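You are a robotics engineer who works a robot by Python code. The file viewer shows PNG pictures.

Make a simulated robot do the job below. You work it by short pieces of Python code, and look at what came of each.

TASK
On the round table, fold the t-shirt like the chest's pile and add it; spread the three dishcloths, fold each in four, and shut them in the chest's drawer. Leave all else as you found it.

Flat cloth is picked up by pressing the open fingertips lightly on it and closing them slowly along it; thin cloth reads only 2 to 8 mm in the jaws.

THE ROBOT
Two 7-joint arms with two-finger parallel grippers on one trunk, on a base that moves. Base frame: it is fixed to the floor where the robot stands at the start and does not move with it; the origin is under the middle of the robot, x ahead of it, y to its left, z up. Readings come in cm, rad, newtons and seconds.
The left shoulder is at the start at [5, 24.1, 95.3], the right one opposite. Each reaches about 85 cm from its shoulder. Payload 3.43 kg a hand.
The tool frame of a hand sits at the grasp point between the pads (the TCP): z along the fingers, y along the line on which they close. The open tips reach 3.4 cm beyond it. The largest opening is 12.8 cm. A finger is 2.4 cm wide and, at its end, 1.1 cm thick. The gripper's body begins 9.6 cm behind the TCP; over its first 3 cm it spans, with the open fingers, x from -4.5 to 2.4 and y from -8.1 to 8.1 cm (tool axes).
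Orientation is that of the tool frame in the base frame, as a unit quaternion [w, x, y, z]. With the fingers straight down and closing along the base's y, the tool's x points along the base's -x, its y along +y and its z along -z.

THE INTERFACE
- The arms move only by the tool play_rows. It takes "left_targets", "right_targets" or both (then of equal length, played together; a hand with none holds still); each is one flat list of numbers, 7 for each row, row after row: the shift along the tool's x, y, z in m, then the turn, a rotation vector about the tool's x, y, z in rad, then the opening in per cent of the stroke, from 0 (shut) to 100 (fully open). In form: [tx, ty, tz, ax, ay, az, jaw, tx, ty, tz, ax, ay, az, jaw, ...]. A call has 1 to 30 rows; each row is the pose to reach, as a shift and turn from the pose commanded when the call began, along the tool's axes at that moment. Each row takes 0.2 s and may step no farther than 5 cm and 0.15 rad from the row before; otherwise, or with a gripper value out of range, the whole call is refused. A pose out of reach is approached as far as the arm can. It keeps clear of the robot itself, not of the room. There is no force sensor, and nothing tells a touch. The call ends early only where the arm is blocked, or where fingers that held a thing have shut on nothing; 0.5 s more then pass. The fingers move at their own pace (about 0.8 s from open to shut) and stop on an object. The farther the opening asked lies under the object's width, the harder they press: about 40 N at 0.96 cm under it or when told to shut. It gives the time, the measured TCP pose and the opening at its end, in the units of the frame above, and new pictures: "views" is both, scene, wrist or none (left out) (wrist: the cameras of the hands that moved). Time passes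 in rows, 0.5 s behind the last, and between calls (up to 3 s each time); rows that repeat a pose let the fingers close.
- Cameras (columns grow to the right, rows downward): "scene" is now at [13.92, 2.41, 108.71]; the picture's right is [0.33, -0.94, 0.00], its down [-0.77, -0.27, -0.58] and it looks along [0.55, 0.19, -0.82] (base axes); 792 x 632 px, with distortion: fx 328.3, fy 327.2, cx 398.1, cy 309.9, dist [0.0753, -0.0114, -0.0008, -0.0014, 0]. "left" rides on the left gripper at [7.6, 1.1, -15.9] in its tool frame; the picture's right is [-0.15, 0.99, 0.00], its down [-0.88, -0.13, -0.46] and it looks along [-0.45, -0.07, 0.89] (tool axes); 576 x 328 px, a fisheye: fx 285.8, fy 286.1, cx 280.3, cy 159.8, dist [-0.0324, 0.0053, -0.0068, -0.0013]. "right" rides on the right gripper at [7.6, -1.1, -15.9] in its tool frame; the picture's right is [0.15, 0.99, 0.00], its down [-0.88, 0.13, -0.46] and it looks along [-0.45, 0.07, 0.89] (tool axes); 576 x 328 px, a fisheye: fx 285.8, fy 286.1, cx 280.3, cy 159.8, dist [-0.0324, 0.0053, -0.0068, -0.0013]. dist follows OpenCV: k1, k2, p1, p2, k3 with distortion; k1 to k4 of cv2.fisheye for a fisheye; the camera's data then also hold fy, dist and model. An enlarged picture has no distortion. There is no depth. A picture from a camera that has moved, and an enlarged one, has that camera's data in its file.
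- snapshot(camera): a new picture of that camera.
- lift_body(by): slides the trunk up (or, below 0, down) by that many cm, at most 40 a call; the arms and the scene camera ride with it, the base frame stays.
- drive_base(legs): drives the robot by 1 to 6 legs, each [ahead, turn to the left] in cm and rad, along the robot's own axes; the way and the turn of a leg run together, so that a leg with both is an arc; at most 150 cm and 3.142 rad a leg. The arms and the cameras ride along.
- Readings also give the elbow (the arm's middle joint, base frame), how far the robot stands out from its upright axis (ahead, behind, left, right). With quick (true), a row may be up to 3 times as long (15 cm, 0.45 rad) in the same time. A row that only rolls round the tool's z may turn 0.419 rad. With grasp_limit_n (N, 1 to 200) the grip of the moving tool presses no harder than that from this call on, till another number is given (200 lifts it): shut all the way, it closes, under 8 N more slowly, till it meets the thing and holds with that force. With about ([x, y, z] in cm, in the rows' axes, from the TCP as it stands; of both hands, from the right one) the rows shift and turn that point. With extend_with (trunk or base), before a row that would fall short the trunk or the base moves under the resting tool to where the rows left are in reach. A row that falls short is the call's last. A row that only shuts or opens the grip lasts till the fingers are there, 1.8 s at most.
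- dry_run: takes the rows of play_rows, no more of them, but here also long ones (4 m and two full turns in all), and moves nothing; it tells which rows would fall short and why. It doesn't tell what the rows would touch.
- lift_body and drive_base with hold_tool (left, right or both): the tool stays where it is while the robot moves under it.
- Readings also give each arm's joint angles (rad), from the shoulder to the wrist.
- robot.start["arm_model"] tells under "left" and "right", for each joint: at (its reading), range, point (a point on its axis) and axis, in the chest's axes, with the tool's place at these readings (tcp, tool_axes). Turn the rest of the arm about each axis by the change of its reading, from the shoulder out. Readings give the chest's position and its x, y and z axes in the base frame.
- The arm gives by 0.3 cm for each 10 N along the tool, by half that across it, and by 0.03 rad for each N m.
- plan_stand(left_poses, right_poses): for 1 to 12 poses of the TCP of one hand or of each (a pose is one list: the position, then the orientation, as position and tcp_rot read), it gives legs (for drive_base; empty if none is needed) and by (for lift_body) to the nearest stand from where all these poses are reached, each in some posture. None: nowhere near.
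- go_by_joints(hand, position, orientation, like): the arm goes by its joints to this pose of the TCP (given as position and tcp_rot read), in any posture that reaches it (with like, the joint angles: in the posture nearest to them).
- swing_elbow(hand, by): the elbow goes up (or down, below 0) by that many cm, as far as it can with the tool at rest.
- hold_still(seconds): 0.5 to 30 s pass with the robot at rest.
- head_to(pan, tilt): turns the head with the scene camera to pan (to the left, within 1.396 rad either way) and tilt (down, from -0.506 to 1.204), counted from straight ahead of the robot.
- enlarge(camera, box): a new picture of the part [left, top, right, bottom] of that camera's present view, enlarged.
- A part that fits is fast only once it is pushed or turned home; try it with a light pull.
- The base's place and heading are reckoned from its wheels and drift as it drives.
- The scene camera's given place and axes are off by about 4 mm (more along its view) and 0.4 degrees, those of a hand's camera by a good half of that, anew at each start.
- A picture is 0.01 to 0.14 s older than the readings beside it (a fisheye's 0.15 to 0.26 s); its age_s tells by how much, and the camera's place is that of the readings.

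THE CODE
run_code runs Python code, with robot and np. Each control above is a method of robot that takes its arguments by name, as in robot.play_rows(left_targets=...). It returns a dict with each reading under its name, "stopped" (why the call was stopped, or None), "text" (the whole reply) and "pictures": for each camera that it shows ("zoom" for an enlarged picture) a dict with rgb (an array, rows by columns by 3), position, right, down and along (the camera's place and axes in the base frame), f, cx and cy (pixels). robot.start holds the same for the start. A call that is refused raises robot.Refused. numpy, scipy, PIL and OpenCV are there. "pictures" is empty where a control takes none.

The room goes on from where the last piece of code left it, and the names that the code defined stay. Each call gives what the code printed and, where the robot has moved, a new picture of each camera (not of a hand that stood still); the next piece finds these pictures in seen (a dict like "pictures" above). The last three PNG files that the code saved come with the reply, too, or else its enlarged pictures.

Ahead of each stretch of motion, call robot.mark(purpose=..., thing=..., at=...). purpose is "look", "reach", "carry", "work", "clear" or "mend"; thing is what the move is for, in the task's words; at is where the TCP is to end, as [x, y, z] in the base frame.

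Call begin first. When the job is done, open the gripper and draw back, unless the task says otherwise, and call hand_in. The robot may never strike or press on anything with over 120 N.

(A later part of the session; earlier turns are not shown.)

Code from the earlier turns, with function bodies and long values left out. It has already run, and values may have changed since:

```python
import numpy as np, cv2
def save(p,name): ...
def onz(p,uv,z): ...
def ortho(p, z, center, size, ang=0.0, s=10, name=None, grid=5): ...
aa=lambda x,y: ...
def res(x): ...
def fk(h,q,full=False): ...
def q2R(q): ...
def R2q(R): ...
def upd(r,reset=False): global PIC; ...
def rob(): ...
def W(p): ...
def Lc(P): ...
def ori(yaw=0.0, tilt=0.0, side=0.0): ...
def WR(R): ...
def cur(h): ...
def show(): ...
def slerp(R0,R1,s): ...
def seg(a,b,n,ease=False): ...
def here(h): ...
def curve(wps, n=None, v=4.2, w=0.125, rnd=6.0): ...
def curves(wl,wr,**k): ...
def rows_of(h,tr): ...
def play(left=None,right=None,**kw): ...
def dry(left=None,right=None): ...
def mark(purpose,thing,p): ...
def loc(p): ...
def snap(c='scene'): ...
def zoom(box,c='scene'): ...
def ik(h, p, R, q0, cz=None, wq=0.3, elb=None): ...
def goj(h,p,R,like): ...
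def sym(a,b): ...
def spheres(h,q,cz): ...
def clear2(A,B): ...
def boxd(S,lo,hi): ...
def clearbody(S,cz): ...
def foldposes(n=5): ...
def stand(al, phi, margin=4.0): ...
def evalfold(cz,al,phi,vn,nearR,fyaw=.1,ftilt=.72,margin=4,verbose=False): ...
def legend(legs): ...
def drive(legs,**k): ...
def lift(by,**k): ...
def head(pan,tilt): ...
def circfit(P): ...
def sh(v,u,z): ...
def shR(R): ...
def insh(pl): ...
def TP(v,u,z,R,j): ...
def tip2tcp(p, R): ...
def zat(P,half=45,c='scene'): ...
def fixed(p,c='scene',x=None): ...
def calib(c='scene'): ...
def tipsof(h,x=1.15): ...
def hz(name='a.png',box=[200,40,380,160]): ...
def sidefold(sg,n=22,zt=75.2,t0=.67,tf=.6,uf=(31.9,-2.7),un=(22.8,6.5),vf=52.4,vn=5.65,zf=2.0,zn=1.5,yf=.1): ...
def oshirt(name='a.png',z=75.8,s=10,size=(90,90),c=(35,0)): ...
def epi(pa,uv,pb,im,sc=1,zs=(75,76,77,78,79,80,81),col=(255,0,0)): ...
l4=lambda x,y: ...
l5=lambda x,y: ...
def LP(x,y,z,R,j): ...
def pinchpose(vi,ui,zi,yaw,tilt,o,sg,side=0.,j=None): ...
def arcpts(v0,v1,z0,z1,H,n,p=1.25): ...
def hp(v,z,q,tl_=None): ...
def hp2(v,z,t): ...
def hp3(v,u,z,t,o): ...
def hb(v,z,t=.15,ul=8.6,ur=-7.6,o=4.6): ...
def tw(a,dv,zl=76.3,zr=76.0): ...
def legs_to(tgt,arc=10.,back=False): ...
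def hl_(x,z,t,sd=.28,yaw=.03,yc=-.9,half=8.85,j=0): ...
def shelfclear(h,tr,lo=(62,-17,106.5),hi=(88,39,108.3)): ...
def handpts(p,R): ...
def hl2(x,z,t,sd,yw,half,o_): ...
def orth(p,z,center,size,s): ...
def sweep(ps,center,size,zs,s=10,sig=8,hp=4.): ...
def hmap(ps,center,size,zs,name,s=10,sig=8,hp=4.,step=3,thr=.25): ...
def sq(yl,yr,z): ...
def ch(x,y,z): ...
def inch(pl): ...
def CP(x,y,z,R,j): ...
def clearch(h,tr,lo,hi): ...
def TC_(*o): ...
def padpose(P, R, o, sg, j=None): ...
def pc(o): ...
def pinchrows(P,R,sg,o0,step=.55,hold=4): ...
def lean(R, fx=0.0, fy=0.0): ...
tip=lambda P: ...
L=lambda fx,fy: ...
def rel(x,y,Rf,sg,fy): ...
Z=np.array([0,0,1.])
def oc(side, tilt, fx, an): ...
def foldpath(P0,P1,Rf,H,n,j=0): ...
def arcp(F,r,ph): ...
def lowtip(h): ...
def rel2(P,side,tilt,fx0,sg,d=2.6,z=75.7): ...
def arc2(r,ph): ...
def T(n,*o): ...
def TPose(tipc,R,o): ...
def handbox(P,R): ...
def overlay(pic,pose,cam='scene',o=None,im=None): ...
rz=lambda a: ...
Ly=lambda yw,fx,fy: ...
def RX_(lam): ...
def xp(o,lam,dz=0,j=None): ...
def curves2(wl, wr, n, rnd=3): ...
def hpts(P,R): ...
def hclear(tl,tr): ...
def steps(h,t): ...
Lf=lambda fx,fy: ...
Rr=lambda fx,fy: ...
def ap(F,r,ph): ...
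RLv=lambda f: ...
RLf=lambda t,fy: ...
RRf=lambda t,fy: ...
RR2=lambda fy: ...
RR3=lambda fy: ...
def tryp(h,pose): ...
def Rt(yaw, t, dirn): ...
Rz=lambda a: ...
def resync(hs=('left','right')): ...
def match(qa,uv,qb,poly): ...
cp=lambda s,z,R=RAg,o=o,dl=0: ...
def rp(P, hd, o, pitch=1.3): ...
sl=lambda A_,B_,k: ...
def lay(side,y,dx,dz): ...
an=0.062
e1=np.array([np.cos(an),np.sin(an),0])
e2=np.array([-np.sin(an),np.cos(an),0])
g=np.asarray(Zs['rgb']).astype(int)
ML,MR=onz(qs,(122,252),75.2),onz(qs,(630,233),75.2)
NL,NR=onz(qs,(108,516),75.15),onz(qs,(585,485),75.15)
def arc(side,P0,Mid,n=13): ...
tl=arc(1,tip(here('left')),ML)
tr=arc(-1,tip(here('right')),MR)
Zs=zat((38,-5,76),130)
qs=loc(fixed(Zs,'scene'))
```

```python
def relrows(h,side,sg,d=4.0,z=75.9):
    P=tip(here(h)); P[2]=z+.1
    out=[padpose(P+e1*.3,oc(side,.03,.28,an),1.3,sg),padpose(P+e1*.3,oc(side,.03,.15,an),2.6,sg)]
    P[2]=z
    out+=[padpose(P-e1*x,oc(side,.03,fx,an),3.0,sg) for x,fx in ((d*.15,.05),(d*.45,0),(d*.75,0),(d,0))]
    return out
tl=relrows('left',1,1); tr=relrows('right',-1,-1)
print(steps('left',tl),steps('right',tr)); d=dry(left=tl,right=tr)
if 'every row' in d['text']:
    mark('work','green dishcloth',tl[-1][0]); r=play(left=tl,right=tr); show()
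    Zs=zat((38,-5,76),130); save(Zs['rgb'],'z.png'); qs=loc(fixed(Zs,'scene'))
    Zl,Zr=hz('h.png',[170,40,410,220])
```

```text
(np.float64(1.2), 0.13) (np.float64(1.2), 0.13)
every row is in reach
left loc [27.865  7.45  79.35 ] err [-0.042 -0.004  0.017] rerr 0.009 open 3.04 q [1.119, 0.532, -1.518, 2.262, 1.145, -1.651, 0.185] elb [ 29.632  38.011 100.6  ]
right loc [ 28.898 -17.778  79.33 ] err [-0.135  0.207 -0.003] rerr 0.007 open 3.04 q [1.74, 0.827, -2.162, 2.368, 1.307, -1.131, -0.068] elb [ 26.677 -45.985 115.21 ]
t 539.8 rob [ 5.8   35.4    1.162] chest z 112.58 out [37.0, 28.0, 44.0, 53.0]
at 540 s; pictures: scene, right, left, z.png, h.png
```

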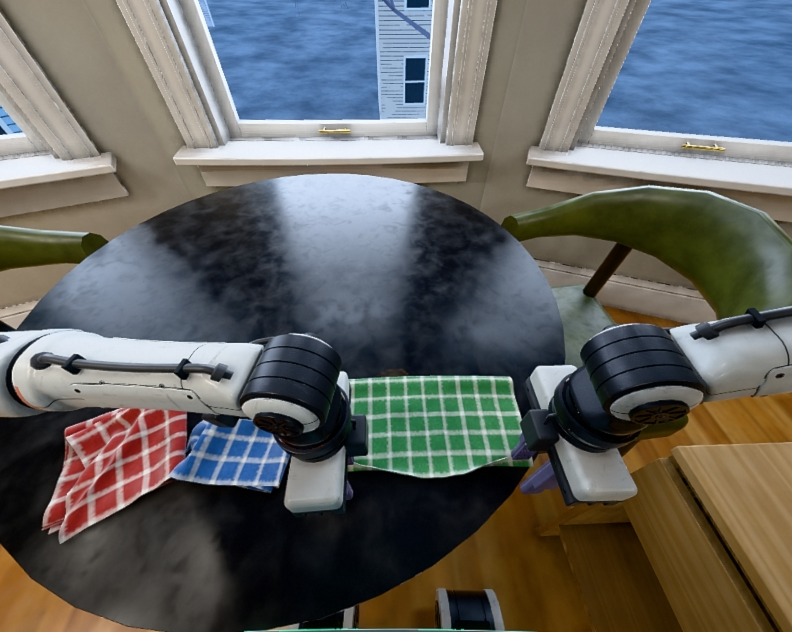

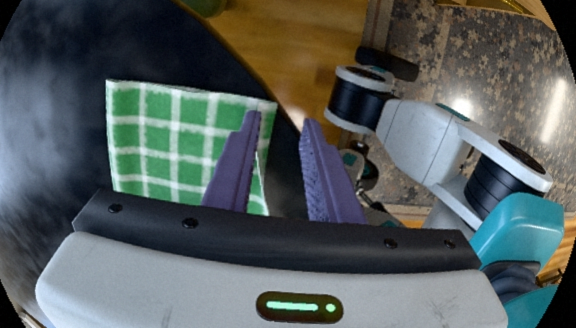

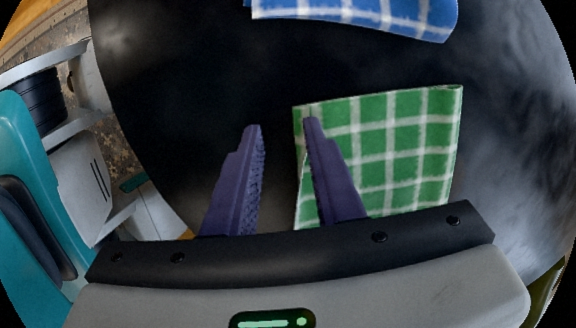

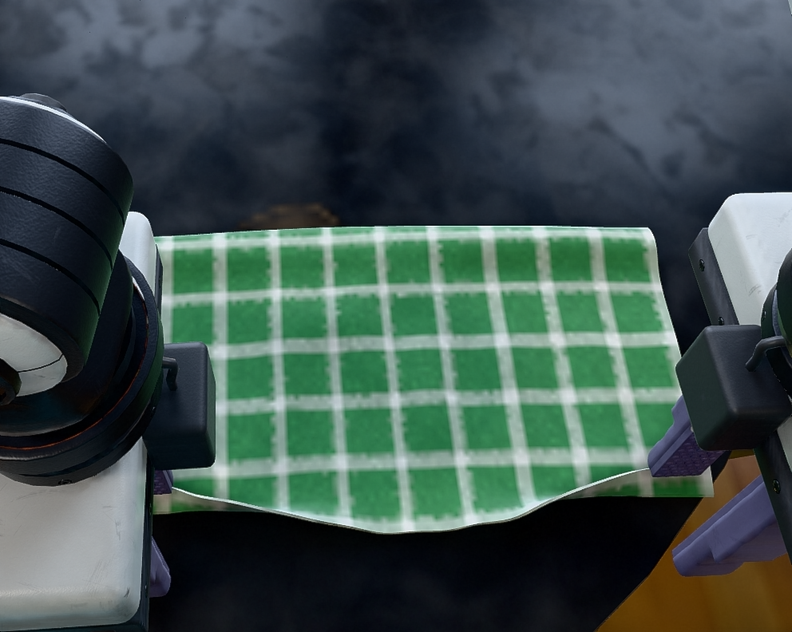

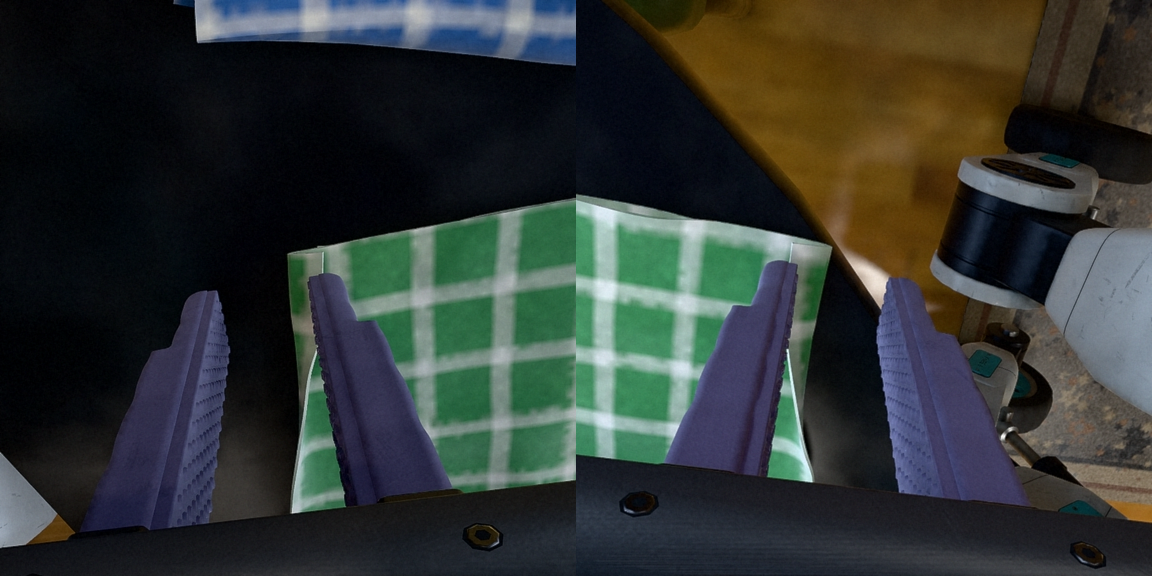

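```python
RH1=ori(np.pi+an,0)
wr=[here('right'),TPose((28.5,-18.2,78.5),oc(-1,.05,0,an),3.4),TPose((35,-12,83.5),Ly(2.2,0.02,.1),4.2),TPose((41.5,0,84),Ly(2.9,0,.12),4.3),TPose((42.5,5.5,82.5),lean(RH1,0,.08),4.3)]
tr=curve(wr,w=0.14,rnd=2)
RH2=lambda fy,t=0.:lean(ori(an,t),0,fy)
wl=[here('left'),TPose((27.5,8,78.5),oc(1,.05,0,an),3.4),TPose((29,14,83),Ly(-.9,0.05,-.35),4.0),TPose((31,17.5,83),Ly(-.3,.05,-.62),4.2),TPose((32,17,82.5),RH2(-.75),4.2)]
tl=curve(wl,n=len(tr),w=.14,rnd=2)
if len(tl)!=len(tr): tr=curve(wr,n=len(tl),w=.14,rnd=2)
hc=hclear(tl,tr); print(len(tl),len(tr),steps('left',tl),steps('right',tr),min(hc)); d=dry(left=tl,right=tr)
```

```text
13 13 (np.float64(2.76), 0.148) (np.float64(2.62), 0.135) 6.9
every row is in reach
at 540 s; pictures: scene
```

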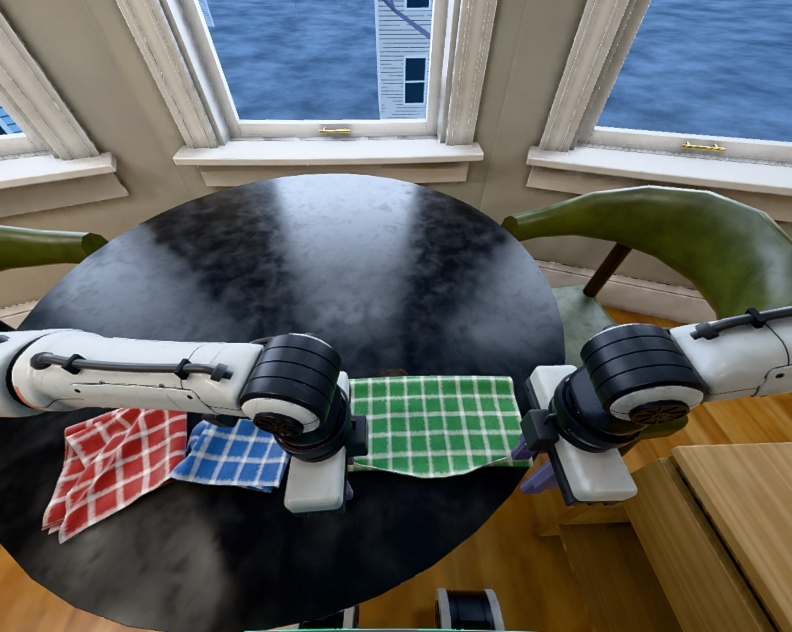

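```python
tl=[TPose((27.5,7.6,77.4),oc(1,.04,0,an),3.2),TPose((27.5,7.9,79),oc(1,.05,0,an),3.4)]
tr=[TPose((28.5,-17.9,77.4),oc(-1,.04,0,an),3.2),TPose((28.5,-18.2,79),oc(-1,.05,0,an),3.4)]
mark('clear','green dishcloth',tl[-1][0]); r=play(left=tl,right=tr)
Zl,Zr=hz('h.png',[220,50,400,200])
```

```text
at 541 s; pictures: scene, right, left, h.png
```

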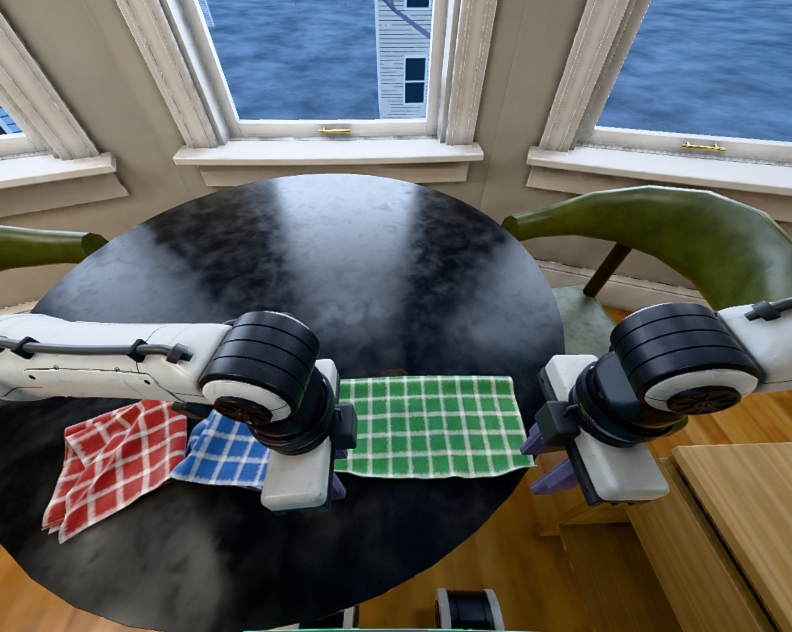

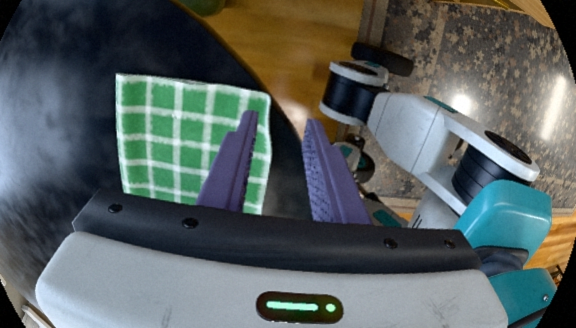

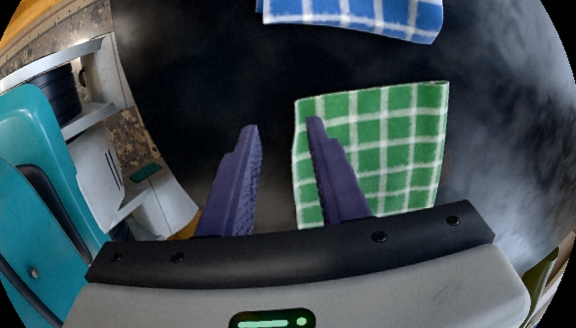

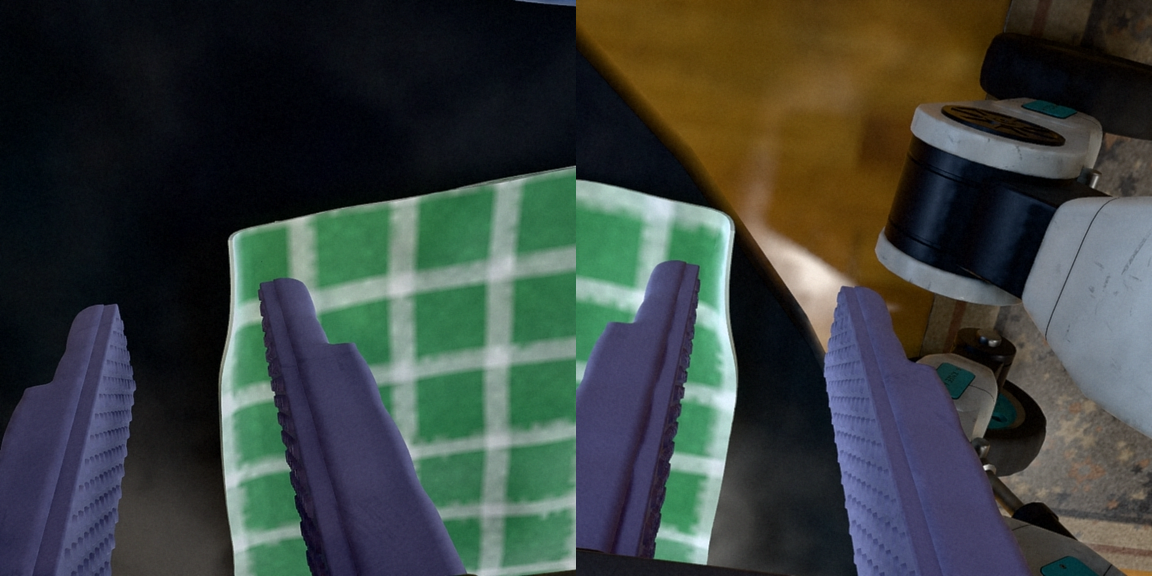

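```python
wr=[here('right'),TPose((34,-12,83),Ly(2.15,0.02,.1),4.2),TPose((41,0,84),Ly(2.9,0,.12),4.3),TPose((42.5,6.0,82.5),lean(RH1,0,.08),4.3)]
wl=[here('left'),TPose((28.5,13,82.5),Ly(-.95,0.05,-.33),4.0),TPose((30.5,17.5,83),Ly(-.3,.05,-.62),4.2),TPose((31.5,17.5,82.5),RH2(-.75),4.2)]
tl=curve(wl,n=13,w=.14,rnd=2); tr=curve(wr,n=13,w=.14,rnd=2)
hc=hclear(tl,tr); print(len(tl),len(tr),steps('left',tl),steps('right',tr),min(hc)); d=dry(left=tl,right=tr)
if 'every row' in d['text'] and min(hc)>2.5:
    mark('reach','green dishcloth',tr[-1][0]); r=play(left=tl,right=tr); show()
    Zs=zat((37,-4,76),130); save(Zs['rgb'],'z.png'); qs=loc(fixed(Zs,'scene')); ortho(qs,75.3,(37,-4),(40,40),0,19,'o.png',5)
    Zl,Zr=hz('h.png',[170,40,410,240])
```

```text
13 13 (np.float64(1.55), 0.142) (np.float64(2.7), 0.129) 6.9
every row is in reach
left loc [31.529 19.87  85.03 ] err [0.029 0.053 0.042] rerr 0.004 open 4.05 q [0.799, 1.459, -1.143, 2.204, 1.981, -0.902, 0.513] elb [  9.04   54.603 109.5  ]
right loc [42.487  5.873 85.88 ] err [-0.013  0.144 -0.009] rerr 0.009 open 4.23 q [1.707, 0.066, -1.834, 1.499, 1.747, -1.253, -1.806] elb [ 35.518 -24.38  116.3  ]
t 544.3 rob [ 5.81  35.4    1.162] chest z 112.55 out [53.0, 28.0, 61.0, 30.0]
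at 544 s; pictures: scene, right, left, z.png, o.png, h.png
```

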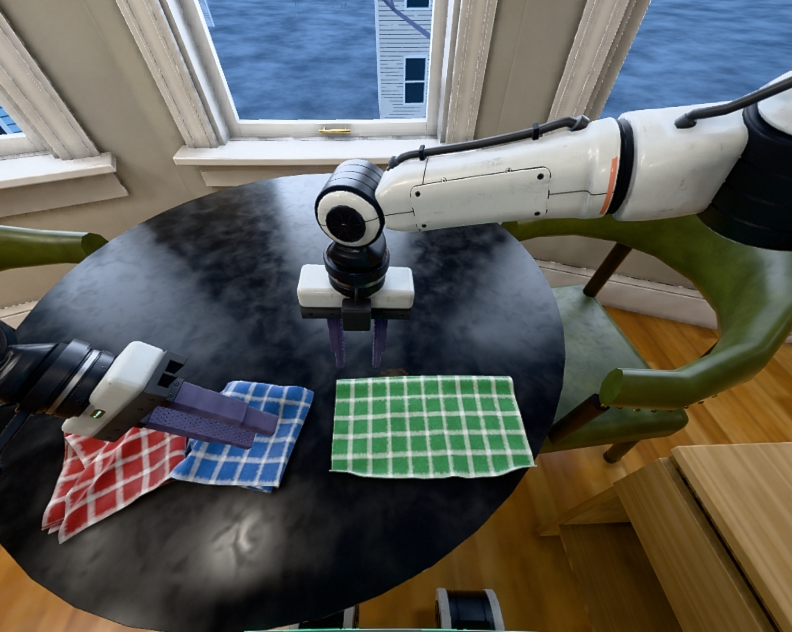

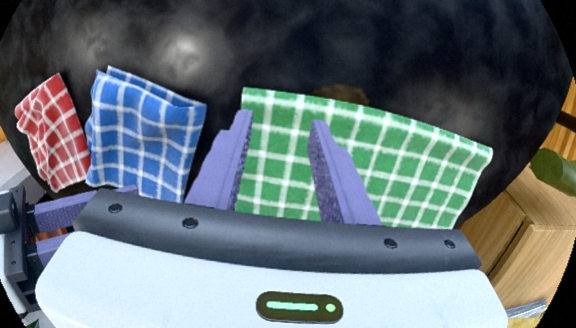

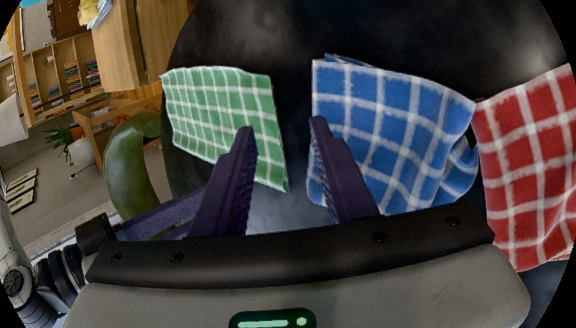

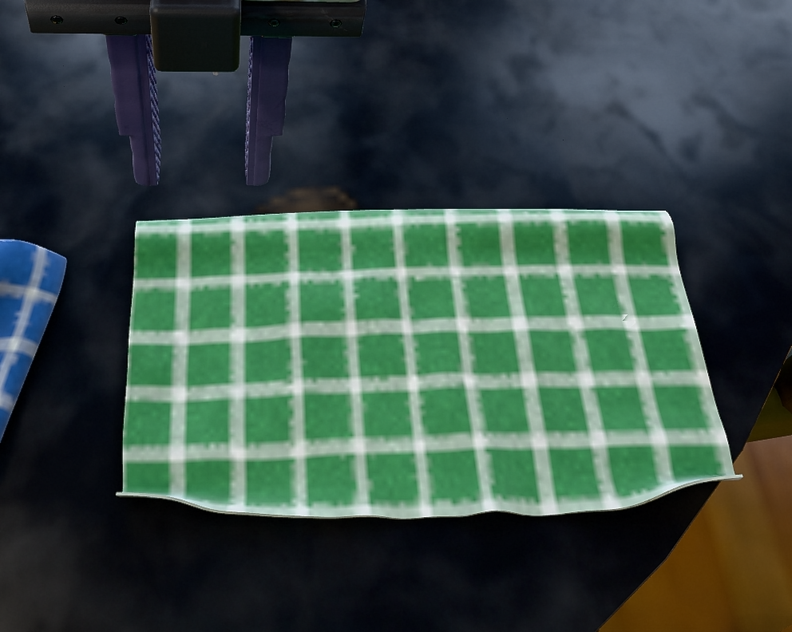

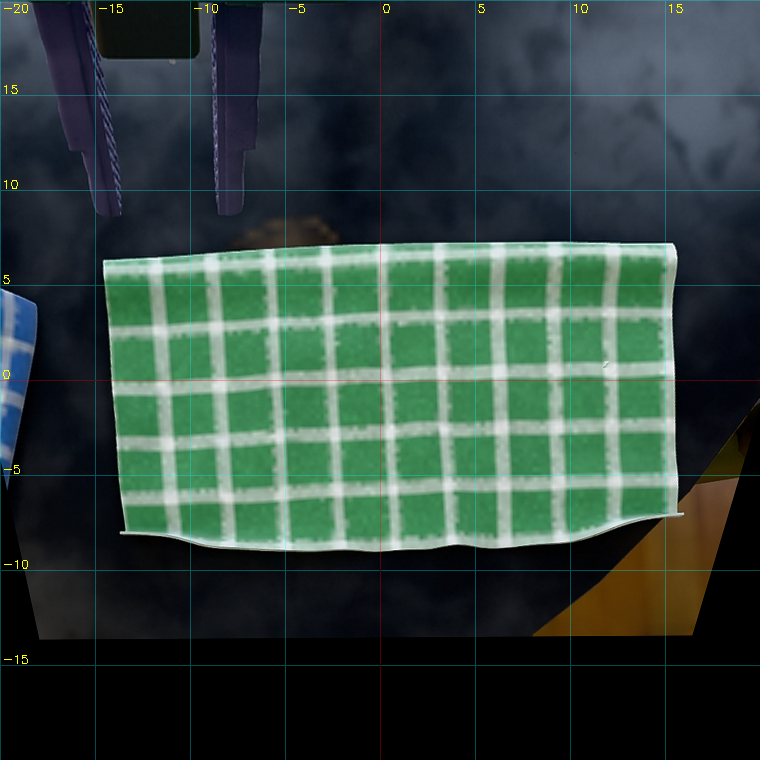

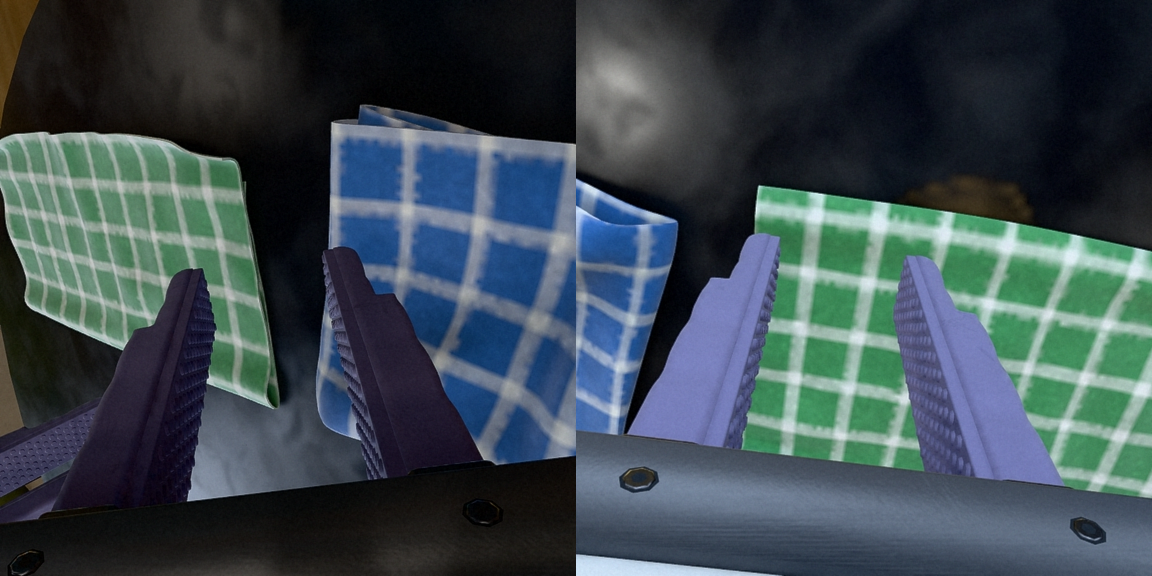

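```python
ql,qr=loc(fixed(Zl,'left')),loc(fixed(Zr,'right'))
K=T('closed corner',(qs,(136,222)),(qr,(759-576,186)),(ql,(279,407)))
T('near corner top',(qs,(117,493)),(ql,(234,158)))
print('lower near corner',onz(ql,(246,182),75.15).round(2),'hem',onz(qr,(750-576,340),75.25).round(2),onz(ql,(260,290),75.25).round(2))
an=0.05; e1=np.array([np.cos(an),np.sin(an),0]); e2=np.array([-np.sin(an),np.cos(an),0])
RH1=lean(ori(np.pi+an,0),0,0.03)
P1=np.array([K[0],K[1],74.97])-1.15*e1-3.2*e2
tr=[padpose(P1+Z*4+[.2,-1.2,0],lean(RH1,0,.03),4.3,1),padpose(P1+Z*1.5,RH1,4.3,1),padpose(P1,RH1,4.3,1)]+pinchrows(P1,RH1,1,4.3)
hc=hclear([here('left')]*len(tr),tr); print(P1,steps('right',tr),min(hc)); d=dry(right=tr)
save(overlay(Zr,tr[2],'right'),'a.png')
```

```text
closed corner [43.13 10.48 75.22] [0.18, 0.05, 0.18]
near corner top [28.74  9.53 75.93] [0.09, 0.09]
lower near corner [29.96  9.42 75.15] hem [35.44  9.79 75.25] [35.65  9.82 75.25]
[42.144  7.227 74.97 ] (np.float64(4.07), 0.03) 4.5
every row is in reach
at 544 s; pictures: scene, a.png
```

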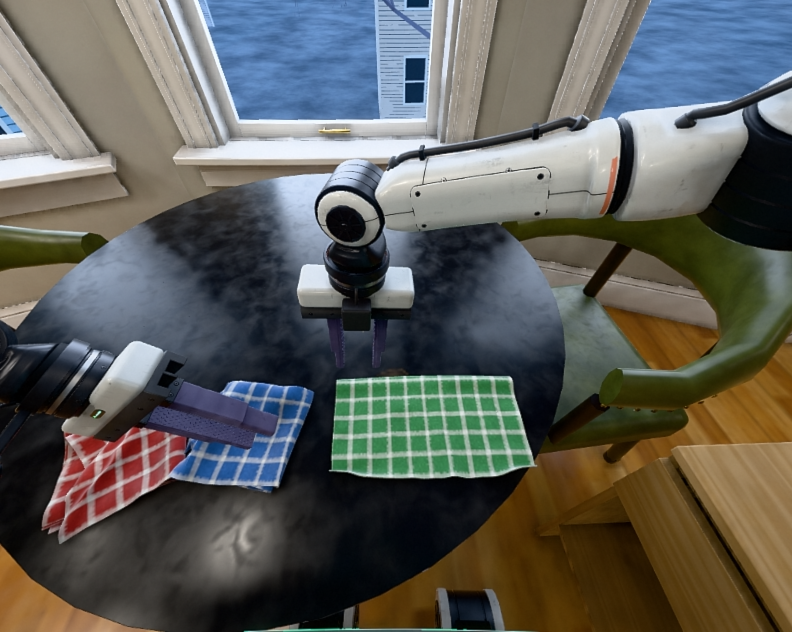

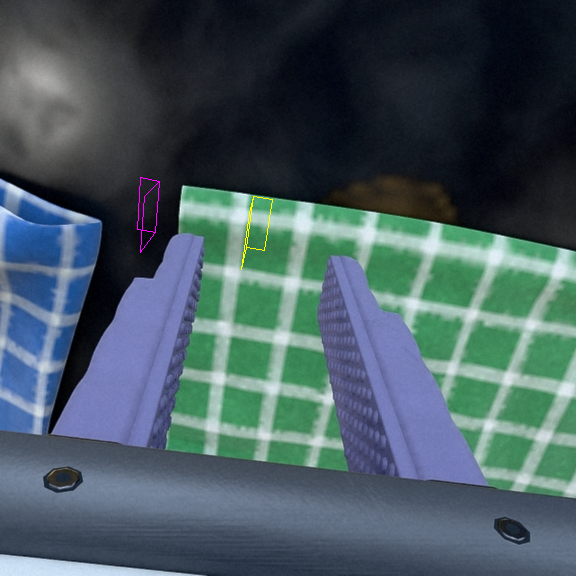

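```python
mark('reach','green dishcloth',tr[-1][0]); r=play(right=tr); show()
Zs=zat((37,6,76),70); save(Zs['rgb'],'z.png')
Zl=zoom([200,60,340,210],'left'); Zr=zoom([220,70,350,200],'right'); save(np.hstack([Zl['rgb'],Zr['rgb']]),'h.png')
```

```text
left loc [31.502 19.859 85.02 ] err [-0.002  0.05   0.032] rerr 0.002 open 4.05 q [0.799, 1.459, -1.143, 2.206, 1.979, -0.901, 0.513] elb [  9.044  54.594 109.5  ]
right loc [42.167  7.565 78.62 ] err [0.017 0.339 0.247] rerr 0.010 open 0.32 q [1.583, -0.052, -1.927, 1.37, 1.66, -1.194, -1.777] elb [ 35.547 -20.673 112.2  ]
t 547.0 rob [ 5.8   35.4    1.162] chest z 112.55 out [52.0, 28.0, 61.0, 30.0]
at 547 s; pictures: scene, right, z.png, h.png
```

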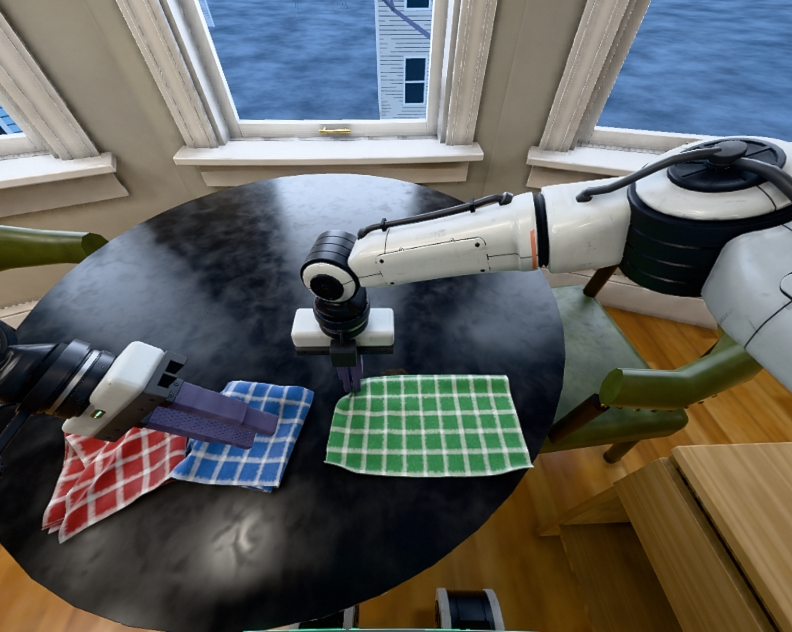

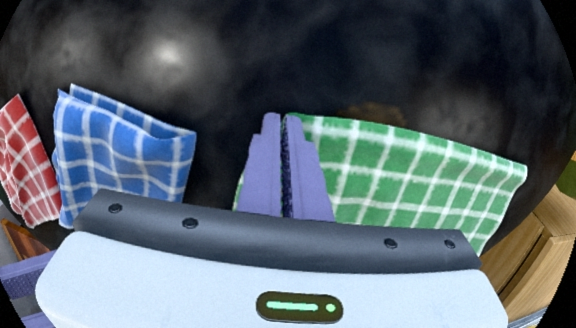

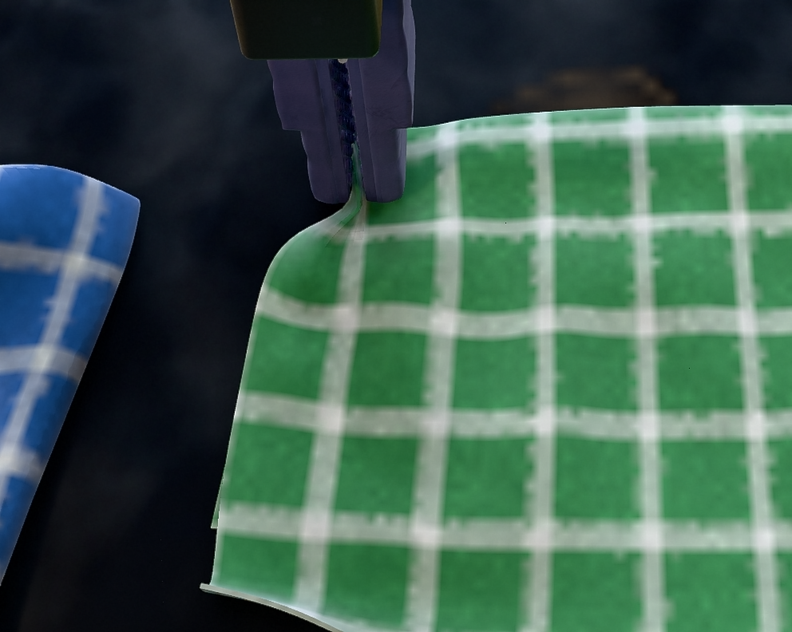

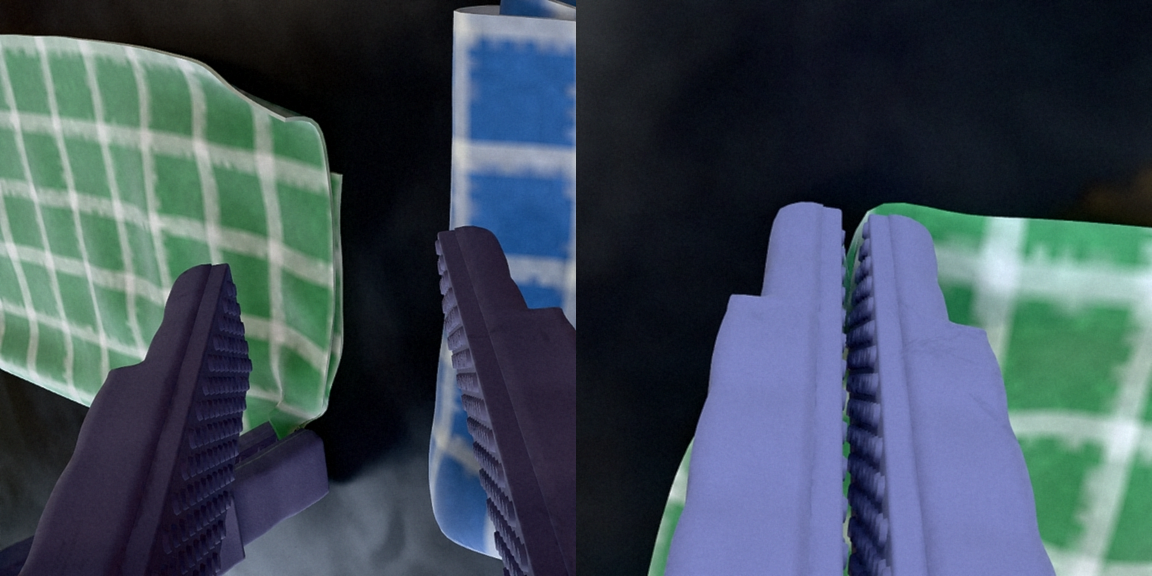

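```python
R1b=lambda fx,fy:lean(ori(np.pi+an,0),fx,fy)
wr=[here('right'),TPose((42.0,7.0,78),R1b(-.04,.12),0),TPose((41.4,5.6,82),R1b(-.12,.3),0)]
wl=[here('left'),TPose((33,15.5,81),RH2(-.78,.04),4.2),TPose((34,13.5,79.3),RH2(-.8,.06),4.2)]
tl,tr=curves2(wl,wr,5)
hc=hclear(tl,tr); print(steps('left',tl),steps('right',tr),hc); d=dry(left=tl,right=tr)
if 'every row' in d['text'] and min(hc)>2.5:
    mark('work','green dishcloth',tr[-1][0]); r=play(left=tl,right=tr); show()
    Zs=zat((36,6,78),75); save(Zs['rgb'],'z.png')
    Zl=zoom([170,50,360,240],'left'); Zr=zoom([170,70,350,230],'right'); save(np.hstack([Zl['rgb'],Zr['rgb']]),'h.png')
    qs,ql,qr=loc(fixed(Zs,'scene')),loc(fixed(Zl,'left')),loc(fixed(Zr,'right'))
```

```text
(np.float64(1.58), 0.025) (np.float64(2.17), 0.097) [6.4, 5.4, 5.9, 6.8, 7.6]
every row is in reach
left loc [33.835 15.932 81.74 ] err [0.038 0.005 0.068] rerr 0.003 open 4.05 q [0.812, 1.312, -1.248, 2.155, 1.845, -0.756, 0.574] elb [ 12.161  53.437 106.1  ]
right loc [41.917  4.721 85.28 ] err [0.116 0.124 0.056] rerr 0.008 open 0.32 q [1.613, 0.258, -1.772, 1.574, 1.826, -1.124, -1.946] elb [ 35.111 -30.234 113.2  ]
t 548.5 rob [ 5.8   35.4    1.162] chest z 112.34 out [54.0, 28.0, 60.0, 36.0]
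at 548 s; pictures: scene, right, left, z.png, h.png
```

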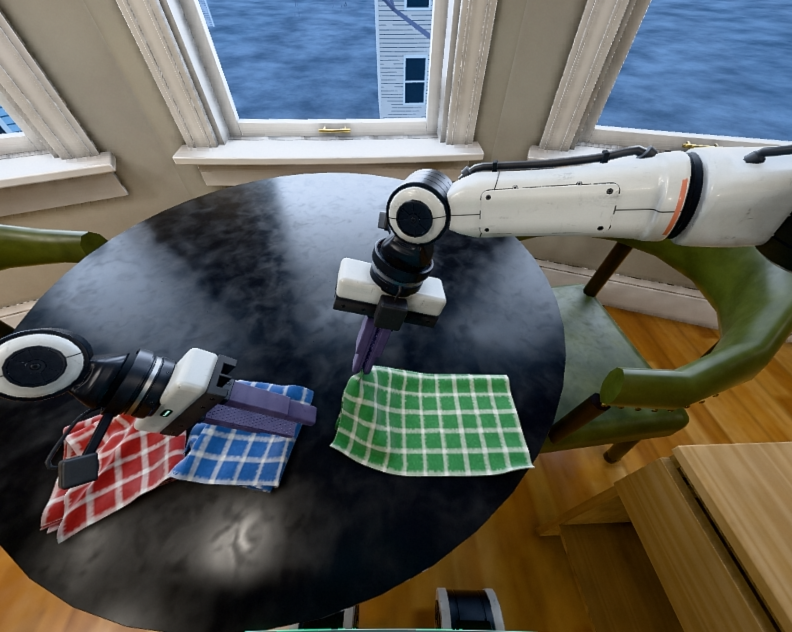

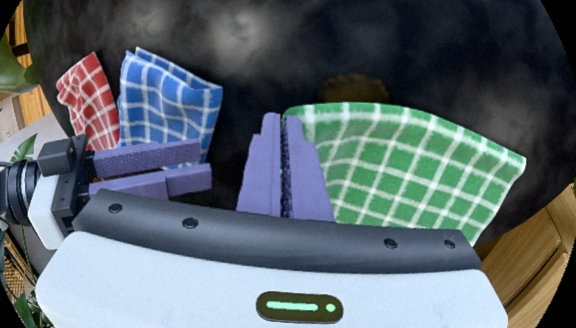

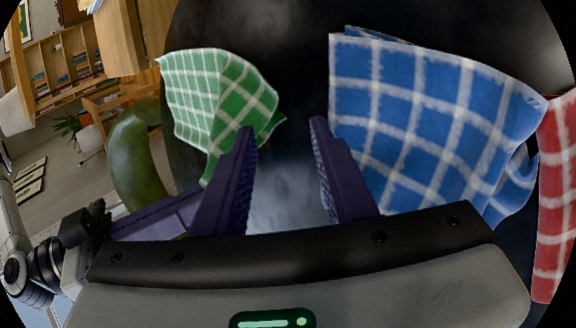

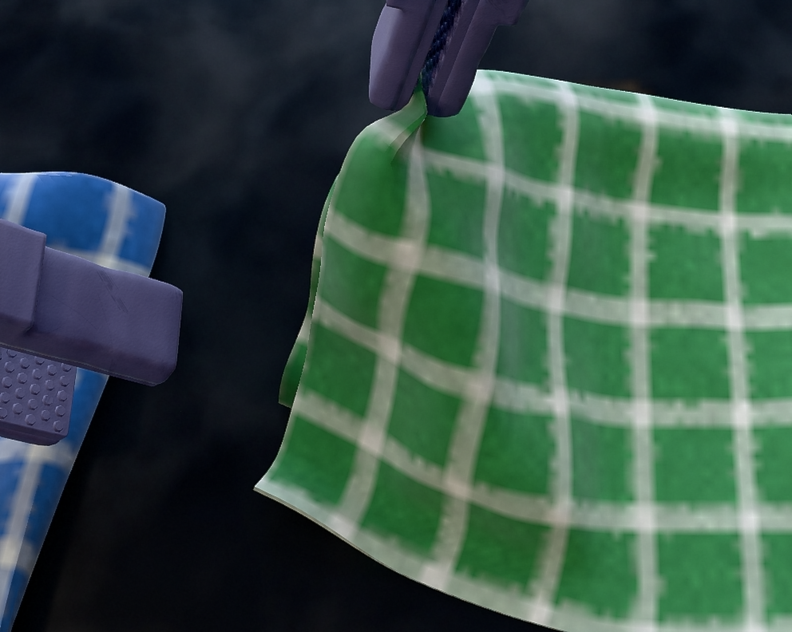

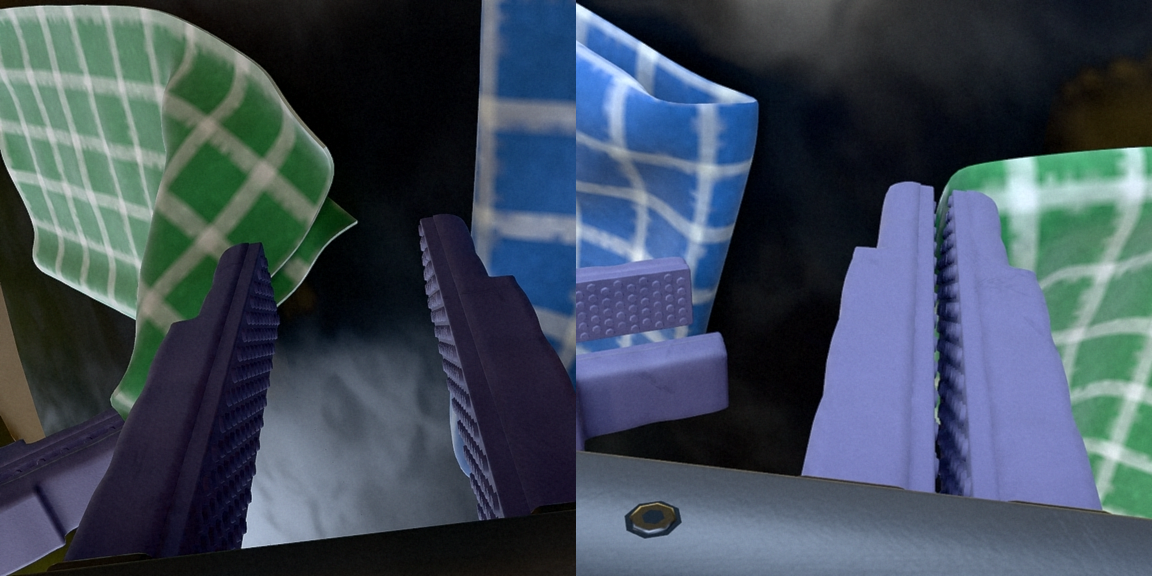

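```python
T('top corner',(qs,(254,488)),(ql,(332,160)))
T('top corner b',(qs,(254,488)),(ql,(325,145)))
T('low corner',(qs,(279,403)),(ql,(357,222)))
poly=np.array([(254,488),(280,455),(297,398),(315,305),(327,215),(350,145)],float)
for uv in [(330,185),(314,218),(285,258)]:
    b=match(ql,uv,qs,poly); print('top hem',b[0].round(1),round(b[1],2))
poly=np.array([(279,403),(283,370),(305,320),(312,270),(325,205),(345,160)],float)
for uv in [(335,238),(305,272),(280,302)]:
    b=match(ql,uv,qs,poly); print('low hem',b[0].round(1),round(b[1],2))
poly=np.array([(254,488),(340,535),(432,585),(540,625)],float)
for uv in [(290,108),(247,57),(190,22)]:
    b=match(ql,uv,qs,poly); print('top near edge',b[0].round(1),round(b[1],2))
```

```text
top corner [32.15  9.92 76.21] [0.17, 0.17]
top corner b [31.85  9.84 76.41] [0.04, 0.04]
low corner [34.74  9.69 75.23] [0.01, 0.01]
top hem [33.3  9.3 75.9] 0.01
top hem [34.3  9.  76.4] 0.01
top hem [35.4  8.7 77.6] 0.02
low hem [35.   9.5 76.1] 0.01
low hem [36.   9.  77.2] 0.01
low hem [36.8  8.7 78.1] 0.01
top near edge [31.   7.9 76. ] 0.01
top near edge [29.8  5.  75.2] 0.01
top near edge [28.8  2.1 75.2] 0.01
at 548 s; pictures: none, as the robot has not moved
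```

```python
R2=RH2(-.85,0.0)
def lp(P,o,R=R2,j=None):  # lower pad tip centre at P
    p=TPose(np.array(P,float)-R[:,1]*o/2,R,o); return p if j is None else (p[0],R,j)
tl=[lp((35.6,13.0,77.6),5.5,RH2(-.83,.03)),lp((36.7,11.2,76.5),6.6),lp((36.8,9.5,76.1),7),lp((36.7,7.7,76.08),7),lp((35.8,6.7,76.08),7),lp((34.8,6.4,76.08),6.5),lp((34.0,6.4,76.08),6)]
hc=hclear(tl,[here('right')]*len(tl)); print(steps('left',tl),hc); d=dry(left=tl)
save(overlay(Zs,tl[3],'scene'),'z.png')
```

```text
(np.float64(2.94), 0.043) [5.4, 4.5, 3.8, 2.6, 1.8, 1.7, 2.3]
every row is in reach
at 548 s; pictures: scene, z.png
```

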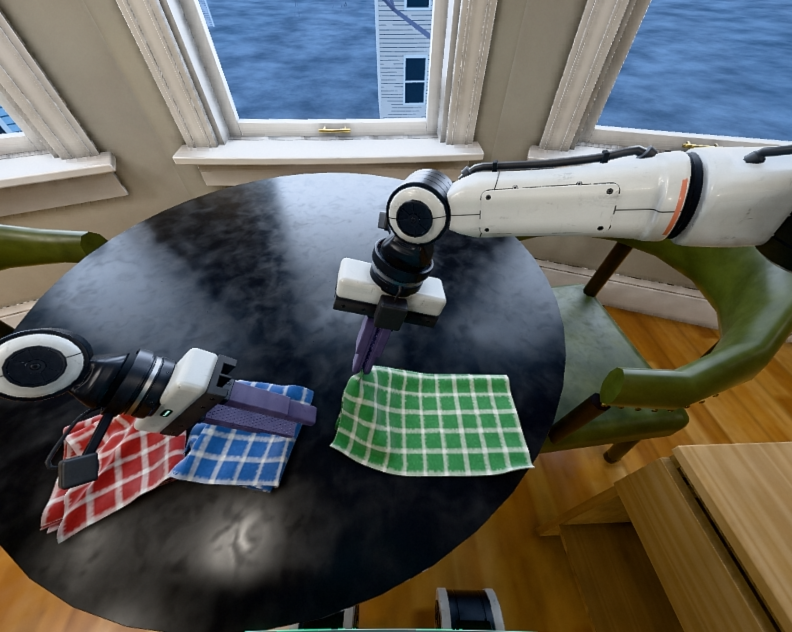

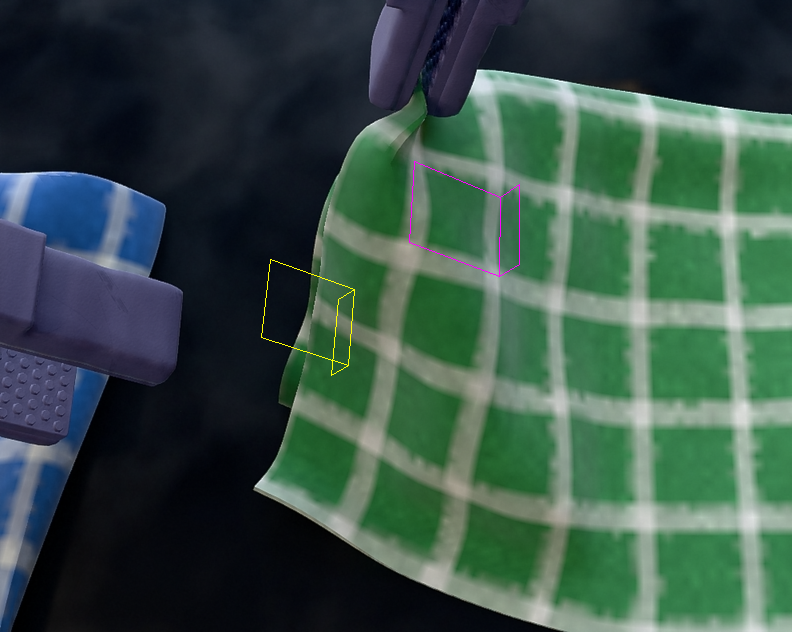

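```python
tr=curve([here('right'),TPose((41.5,5.6,82),R1b(-.22,.45),0)],n=3)+[TPose((41.5,5.6,82),R1b(-.22,.45),0)]*4
hc=hclear(tl,tr); print(steps('right',tr),hc); d=dry(left=tl,right=tr)
if 'every row' in d['text'] and min(hc)>2.2:
    mark('reach','green dishcloth',tl[-1][0]); r=play(left=tl,right=tr); show()
    Zs=zat((35,6,78),65); save(Zs['rgb'],'z.png')
    Zl=zoom([190,60,380,230],'left'); Zr=zoom([170,70,350,230],'right'); save(np.hstack([Zl['rgb'],Zr['rgb']]),'h.png')
    qs,ql,qr=loc(fixed(Zs,'scene')),loc(fixed(Zl,'left')),loc(fixed(Zr,'right'))
```

```text
(np.float64(0.35), 0.093) [6.0, 5.9, 5.1, 4.1, 3.5, 3.9, 4.5]
every row is in reach
left loc [34.201  7.013 80.55 ] err [ 0.051  0.036 -0.025] rerr 0.004 open 6.05 q [0.834, 1.031, -1.295, 2.103, 1.649, -0.752, 0.813] elb [ 18.084  49.574 101.   ]
right loc [42.203  4.289 84.98 ] err [-0.015  0.156 -0.002] rerr 0.007 open 0.3 q [1.506, 0.344, -1.695, 1.531, 1.925, -1.101, -2.117] elb [ 34.386 -32.837 110.2  ]
t 551.0 rob [ 5.8   35.4    1.162] chest z 112.34 out [56.0, 28.0, 56.0, 39.0]
at 551 s; pictures: scene, right, left, z.png, h.png
```

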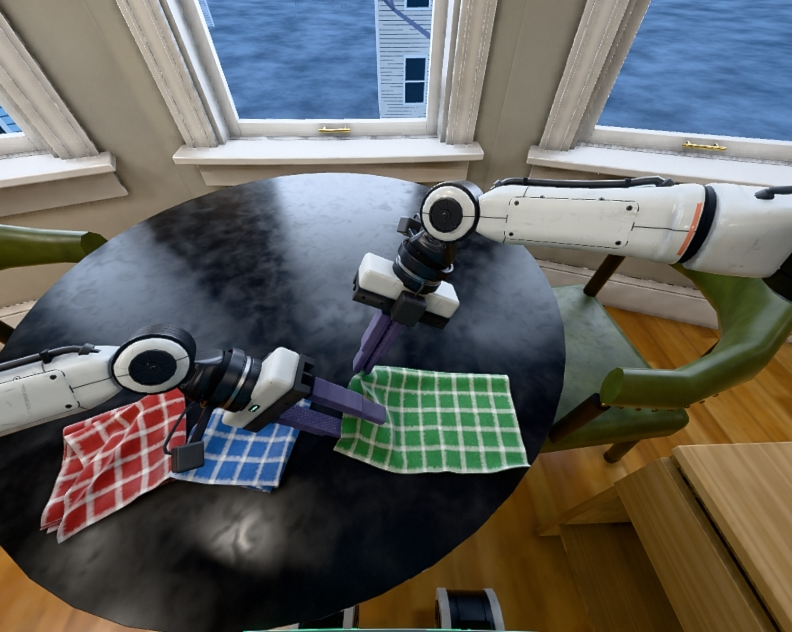

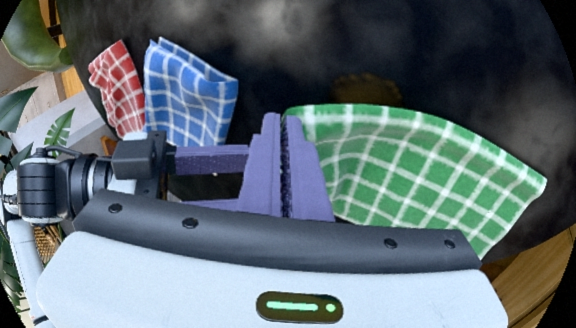

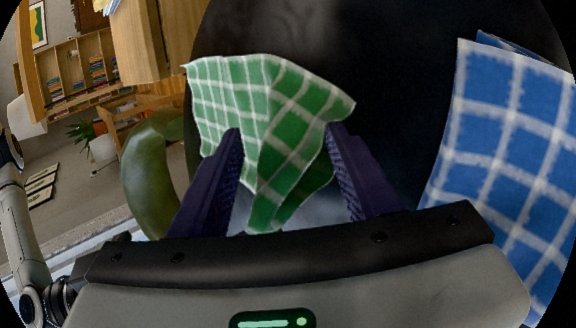

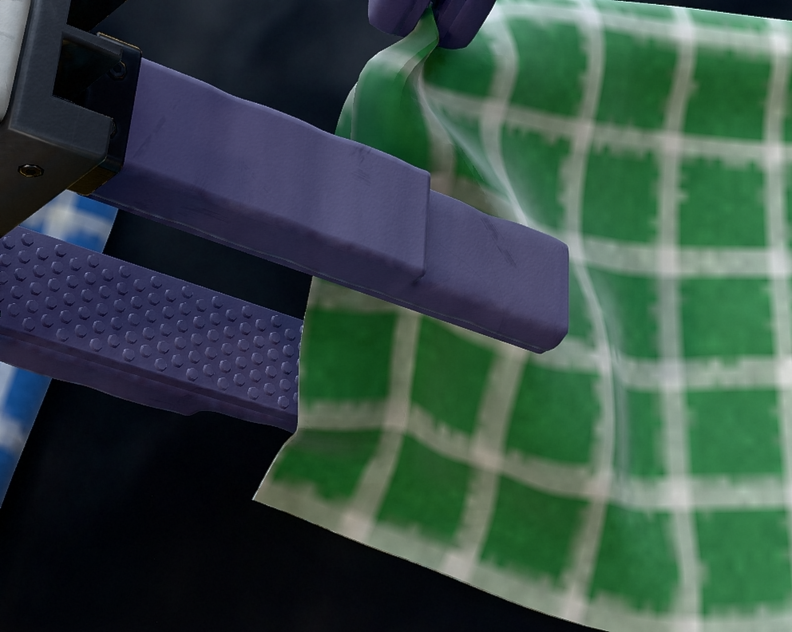

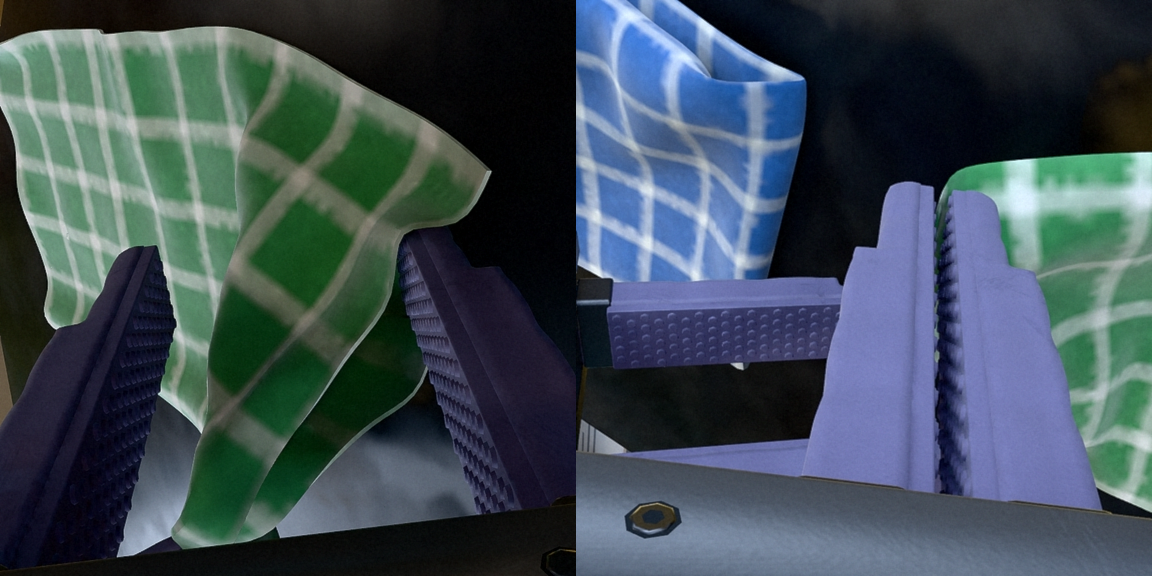

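```python
for uv in [(430,370),(400,408),(350,440),(310,485),(275,528)]:
    print(uv,[onz(ql,uv,z).round(1).tolist() for z in (75.3,76.5,78,79.5,81)])
print(ql['position'])
Zl2=zoom([270,100,370,200],'left'); save(Zl2['rgb'],'a.png')
T('top corner',(qs,(252,498)),(ql,(491,172)))
```

```text
(430, 370) [[37.5, 6.8, 75.3], [36.6, 7.7, 76.5], [35.5, 9.0, 78.0], [34.4, 10.2, 79.5], [33.3, 11.4, 81.0]]
(400, 408) [[39.2, 5.6, 75.3], [38.2, 6.7, 76.5], [36.9, 8.0, 78.0], [35.7, 9.3, 79.5], [34.4, 10.7, 81.0]]
(350, 440) [[41.4, 3.4, 75.3], [40.2, 4.6, 76.5], [38.7, 6.2, 78.0], [37.2, 7.7, 79.5], [35.7, 9.3, 81.0]]
(310, 485) [[44.4, 1.2, 75.3], [43.0, 2.6, 76.5], [41.2, 4.3, 78.0], [39.4, 6.1, 79.5], [37.6, 7.9, 81.0]]
(275, 528) [[47.8, -1.3, 75.3], [46.1, 0.3, 76.5], [44.0, 2.3, 78.0], [41.9, 4.3, 79.5], [39.8, 6.3, 81.0]]
[26.342 19.047 90.468]
top corner [31.32  9.32 76.35] [0.04, 0.04]
at 551 s; pictures: a.png
```

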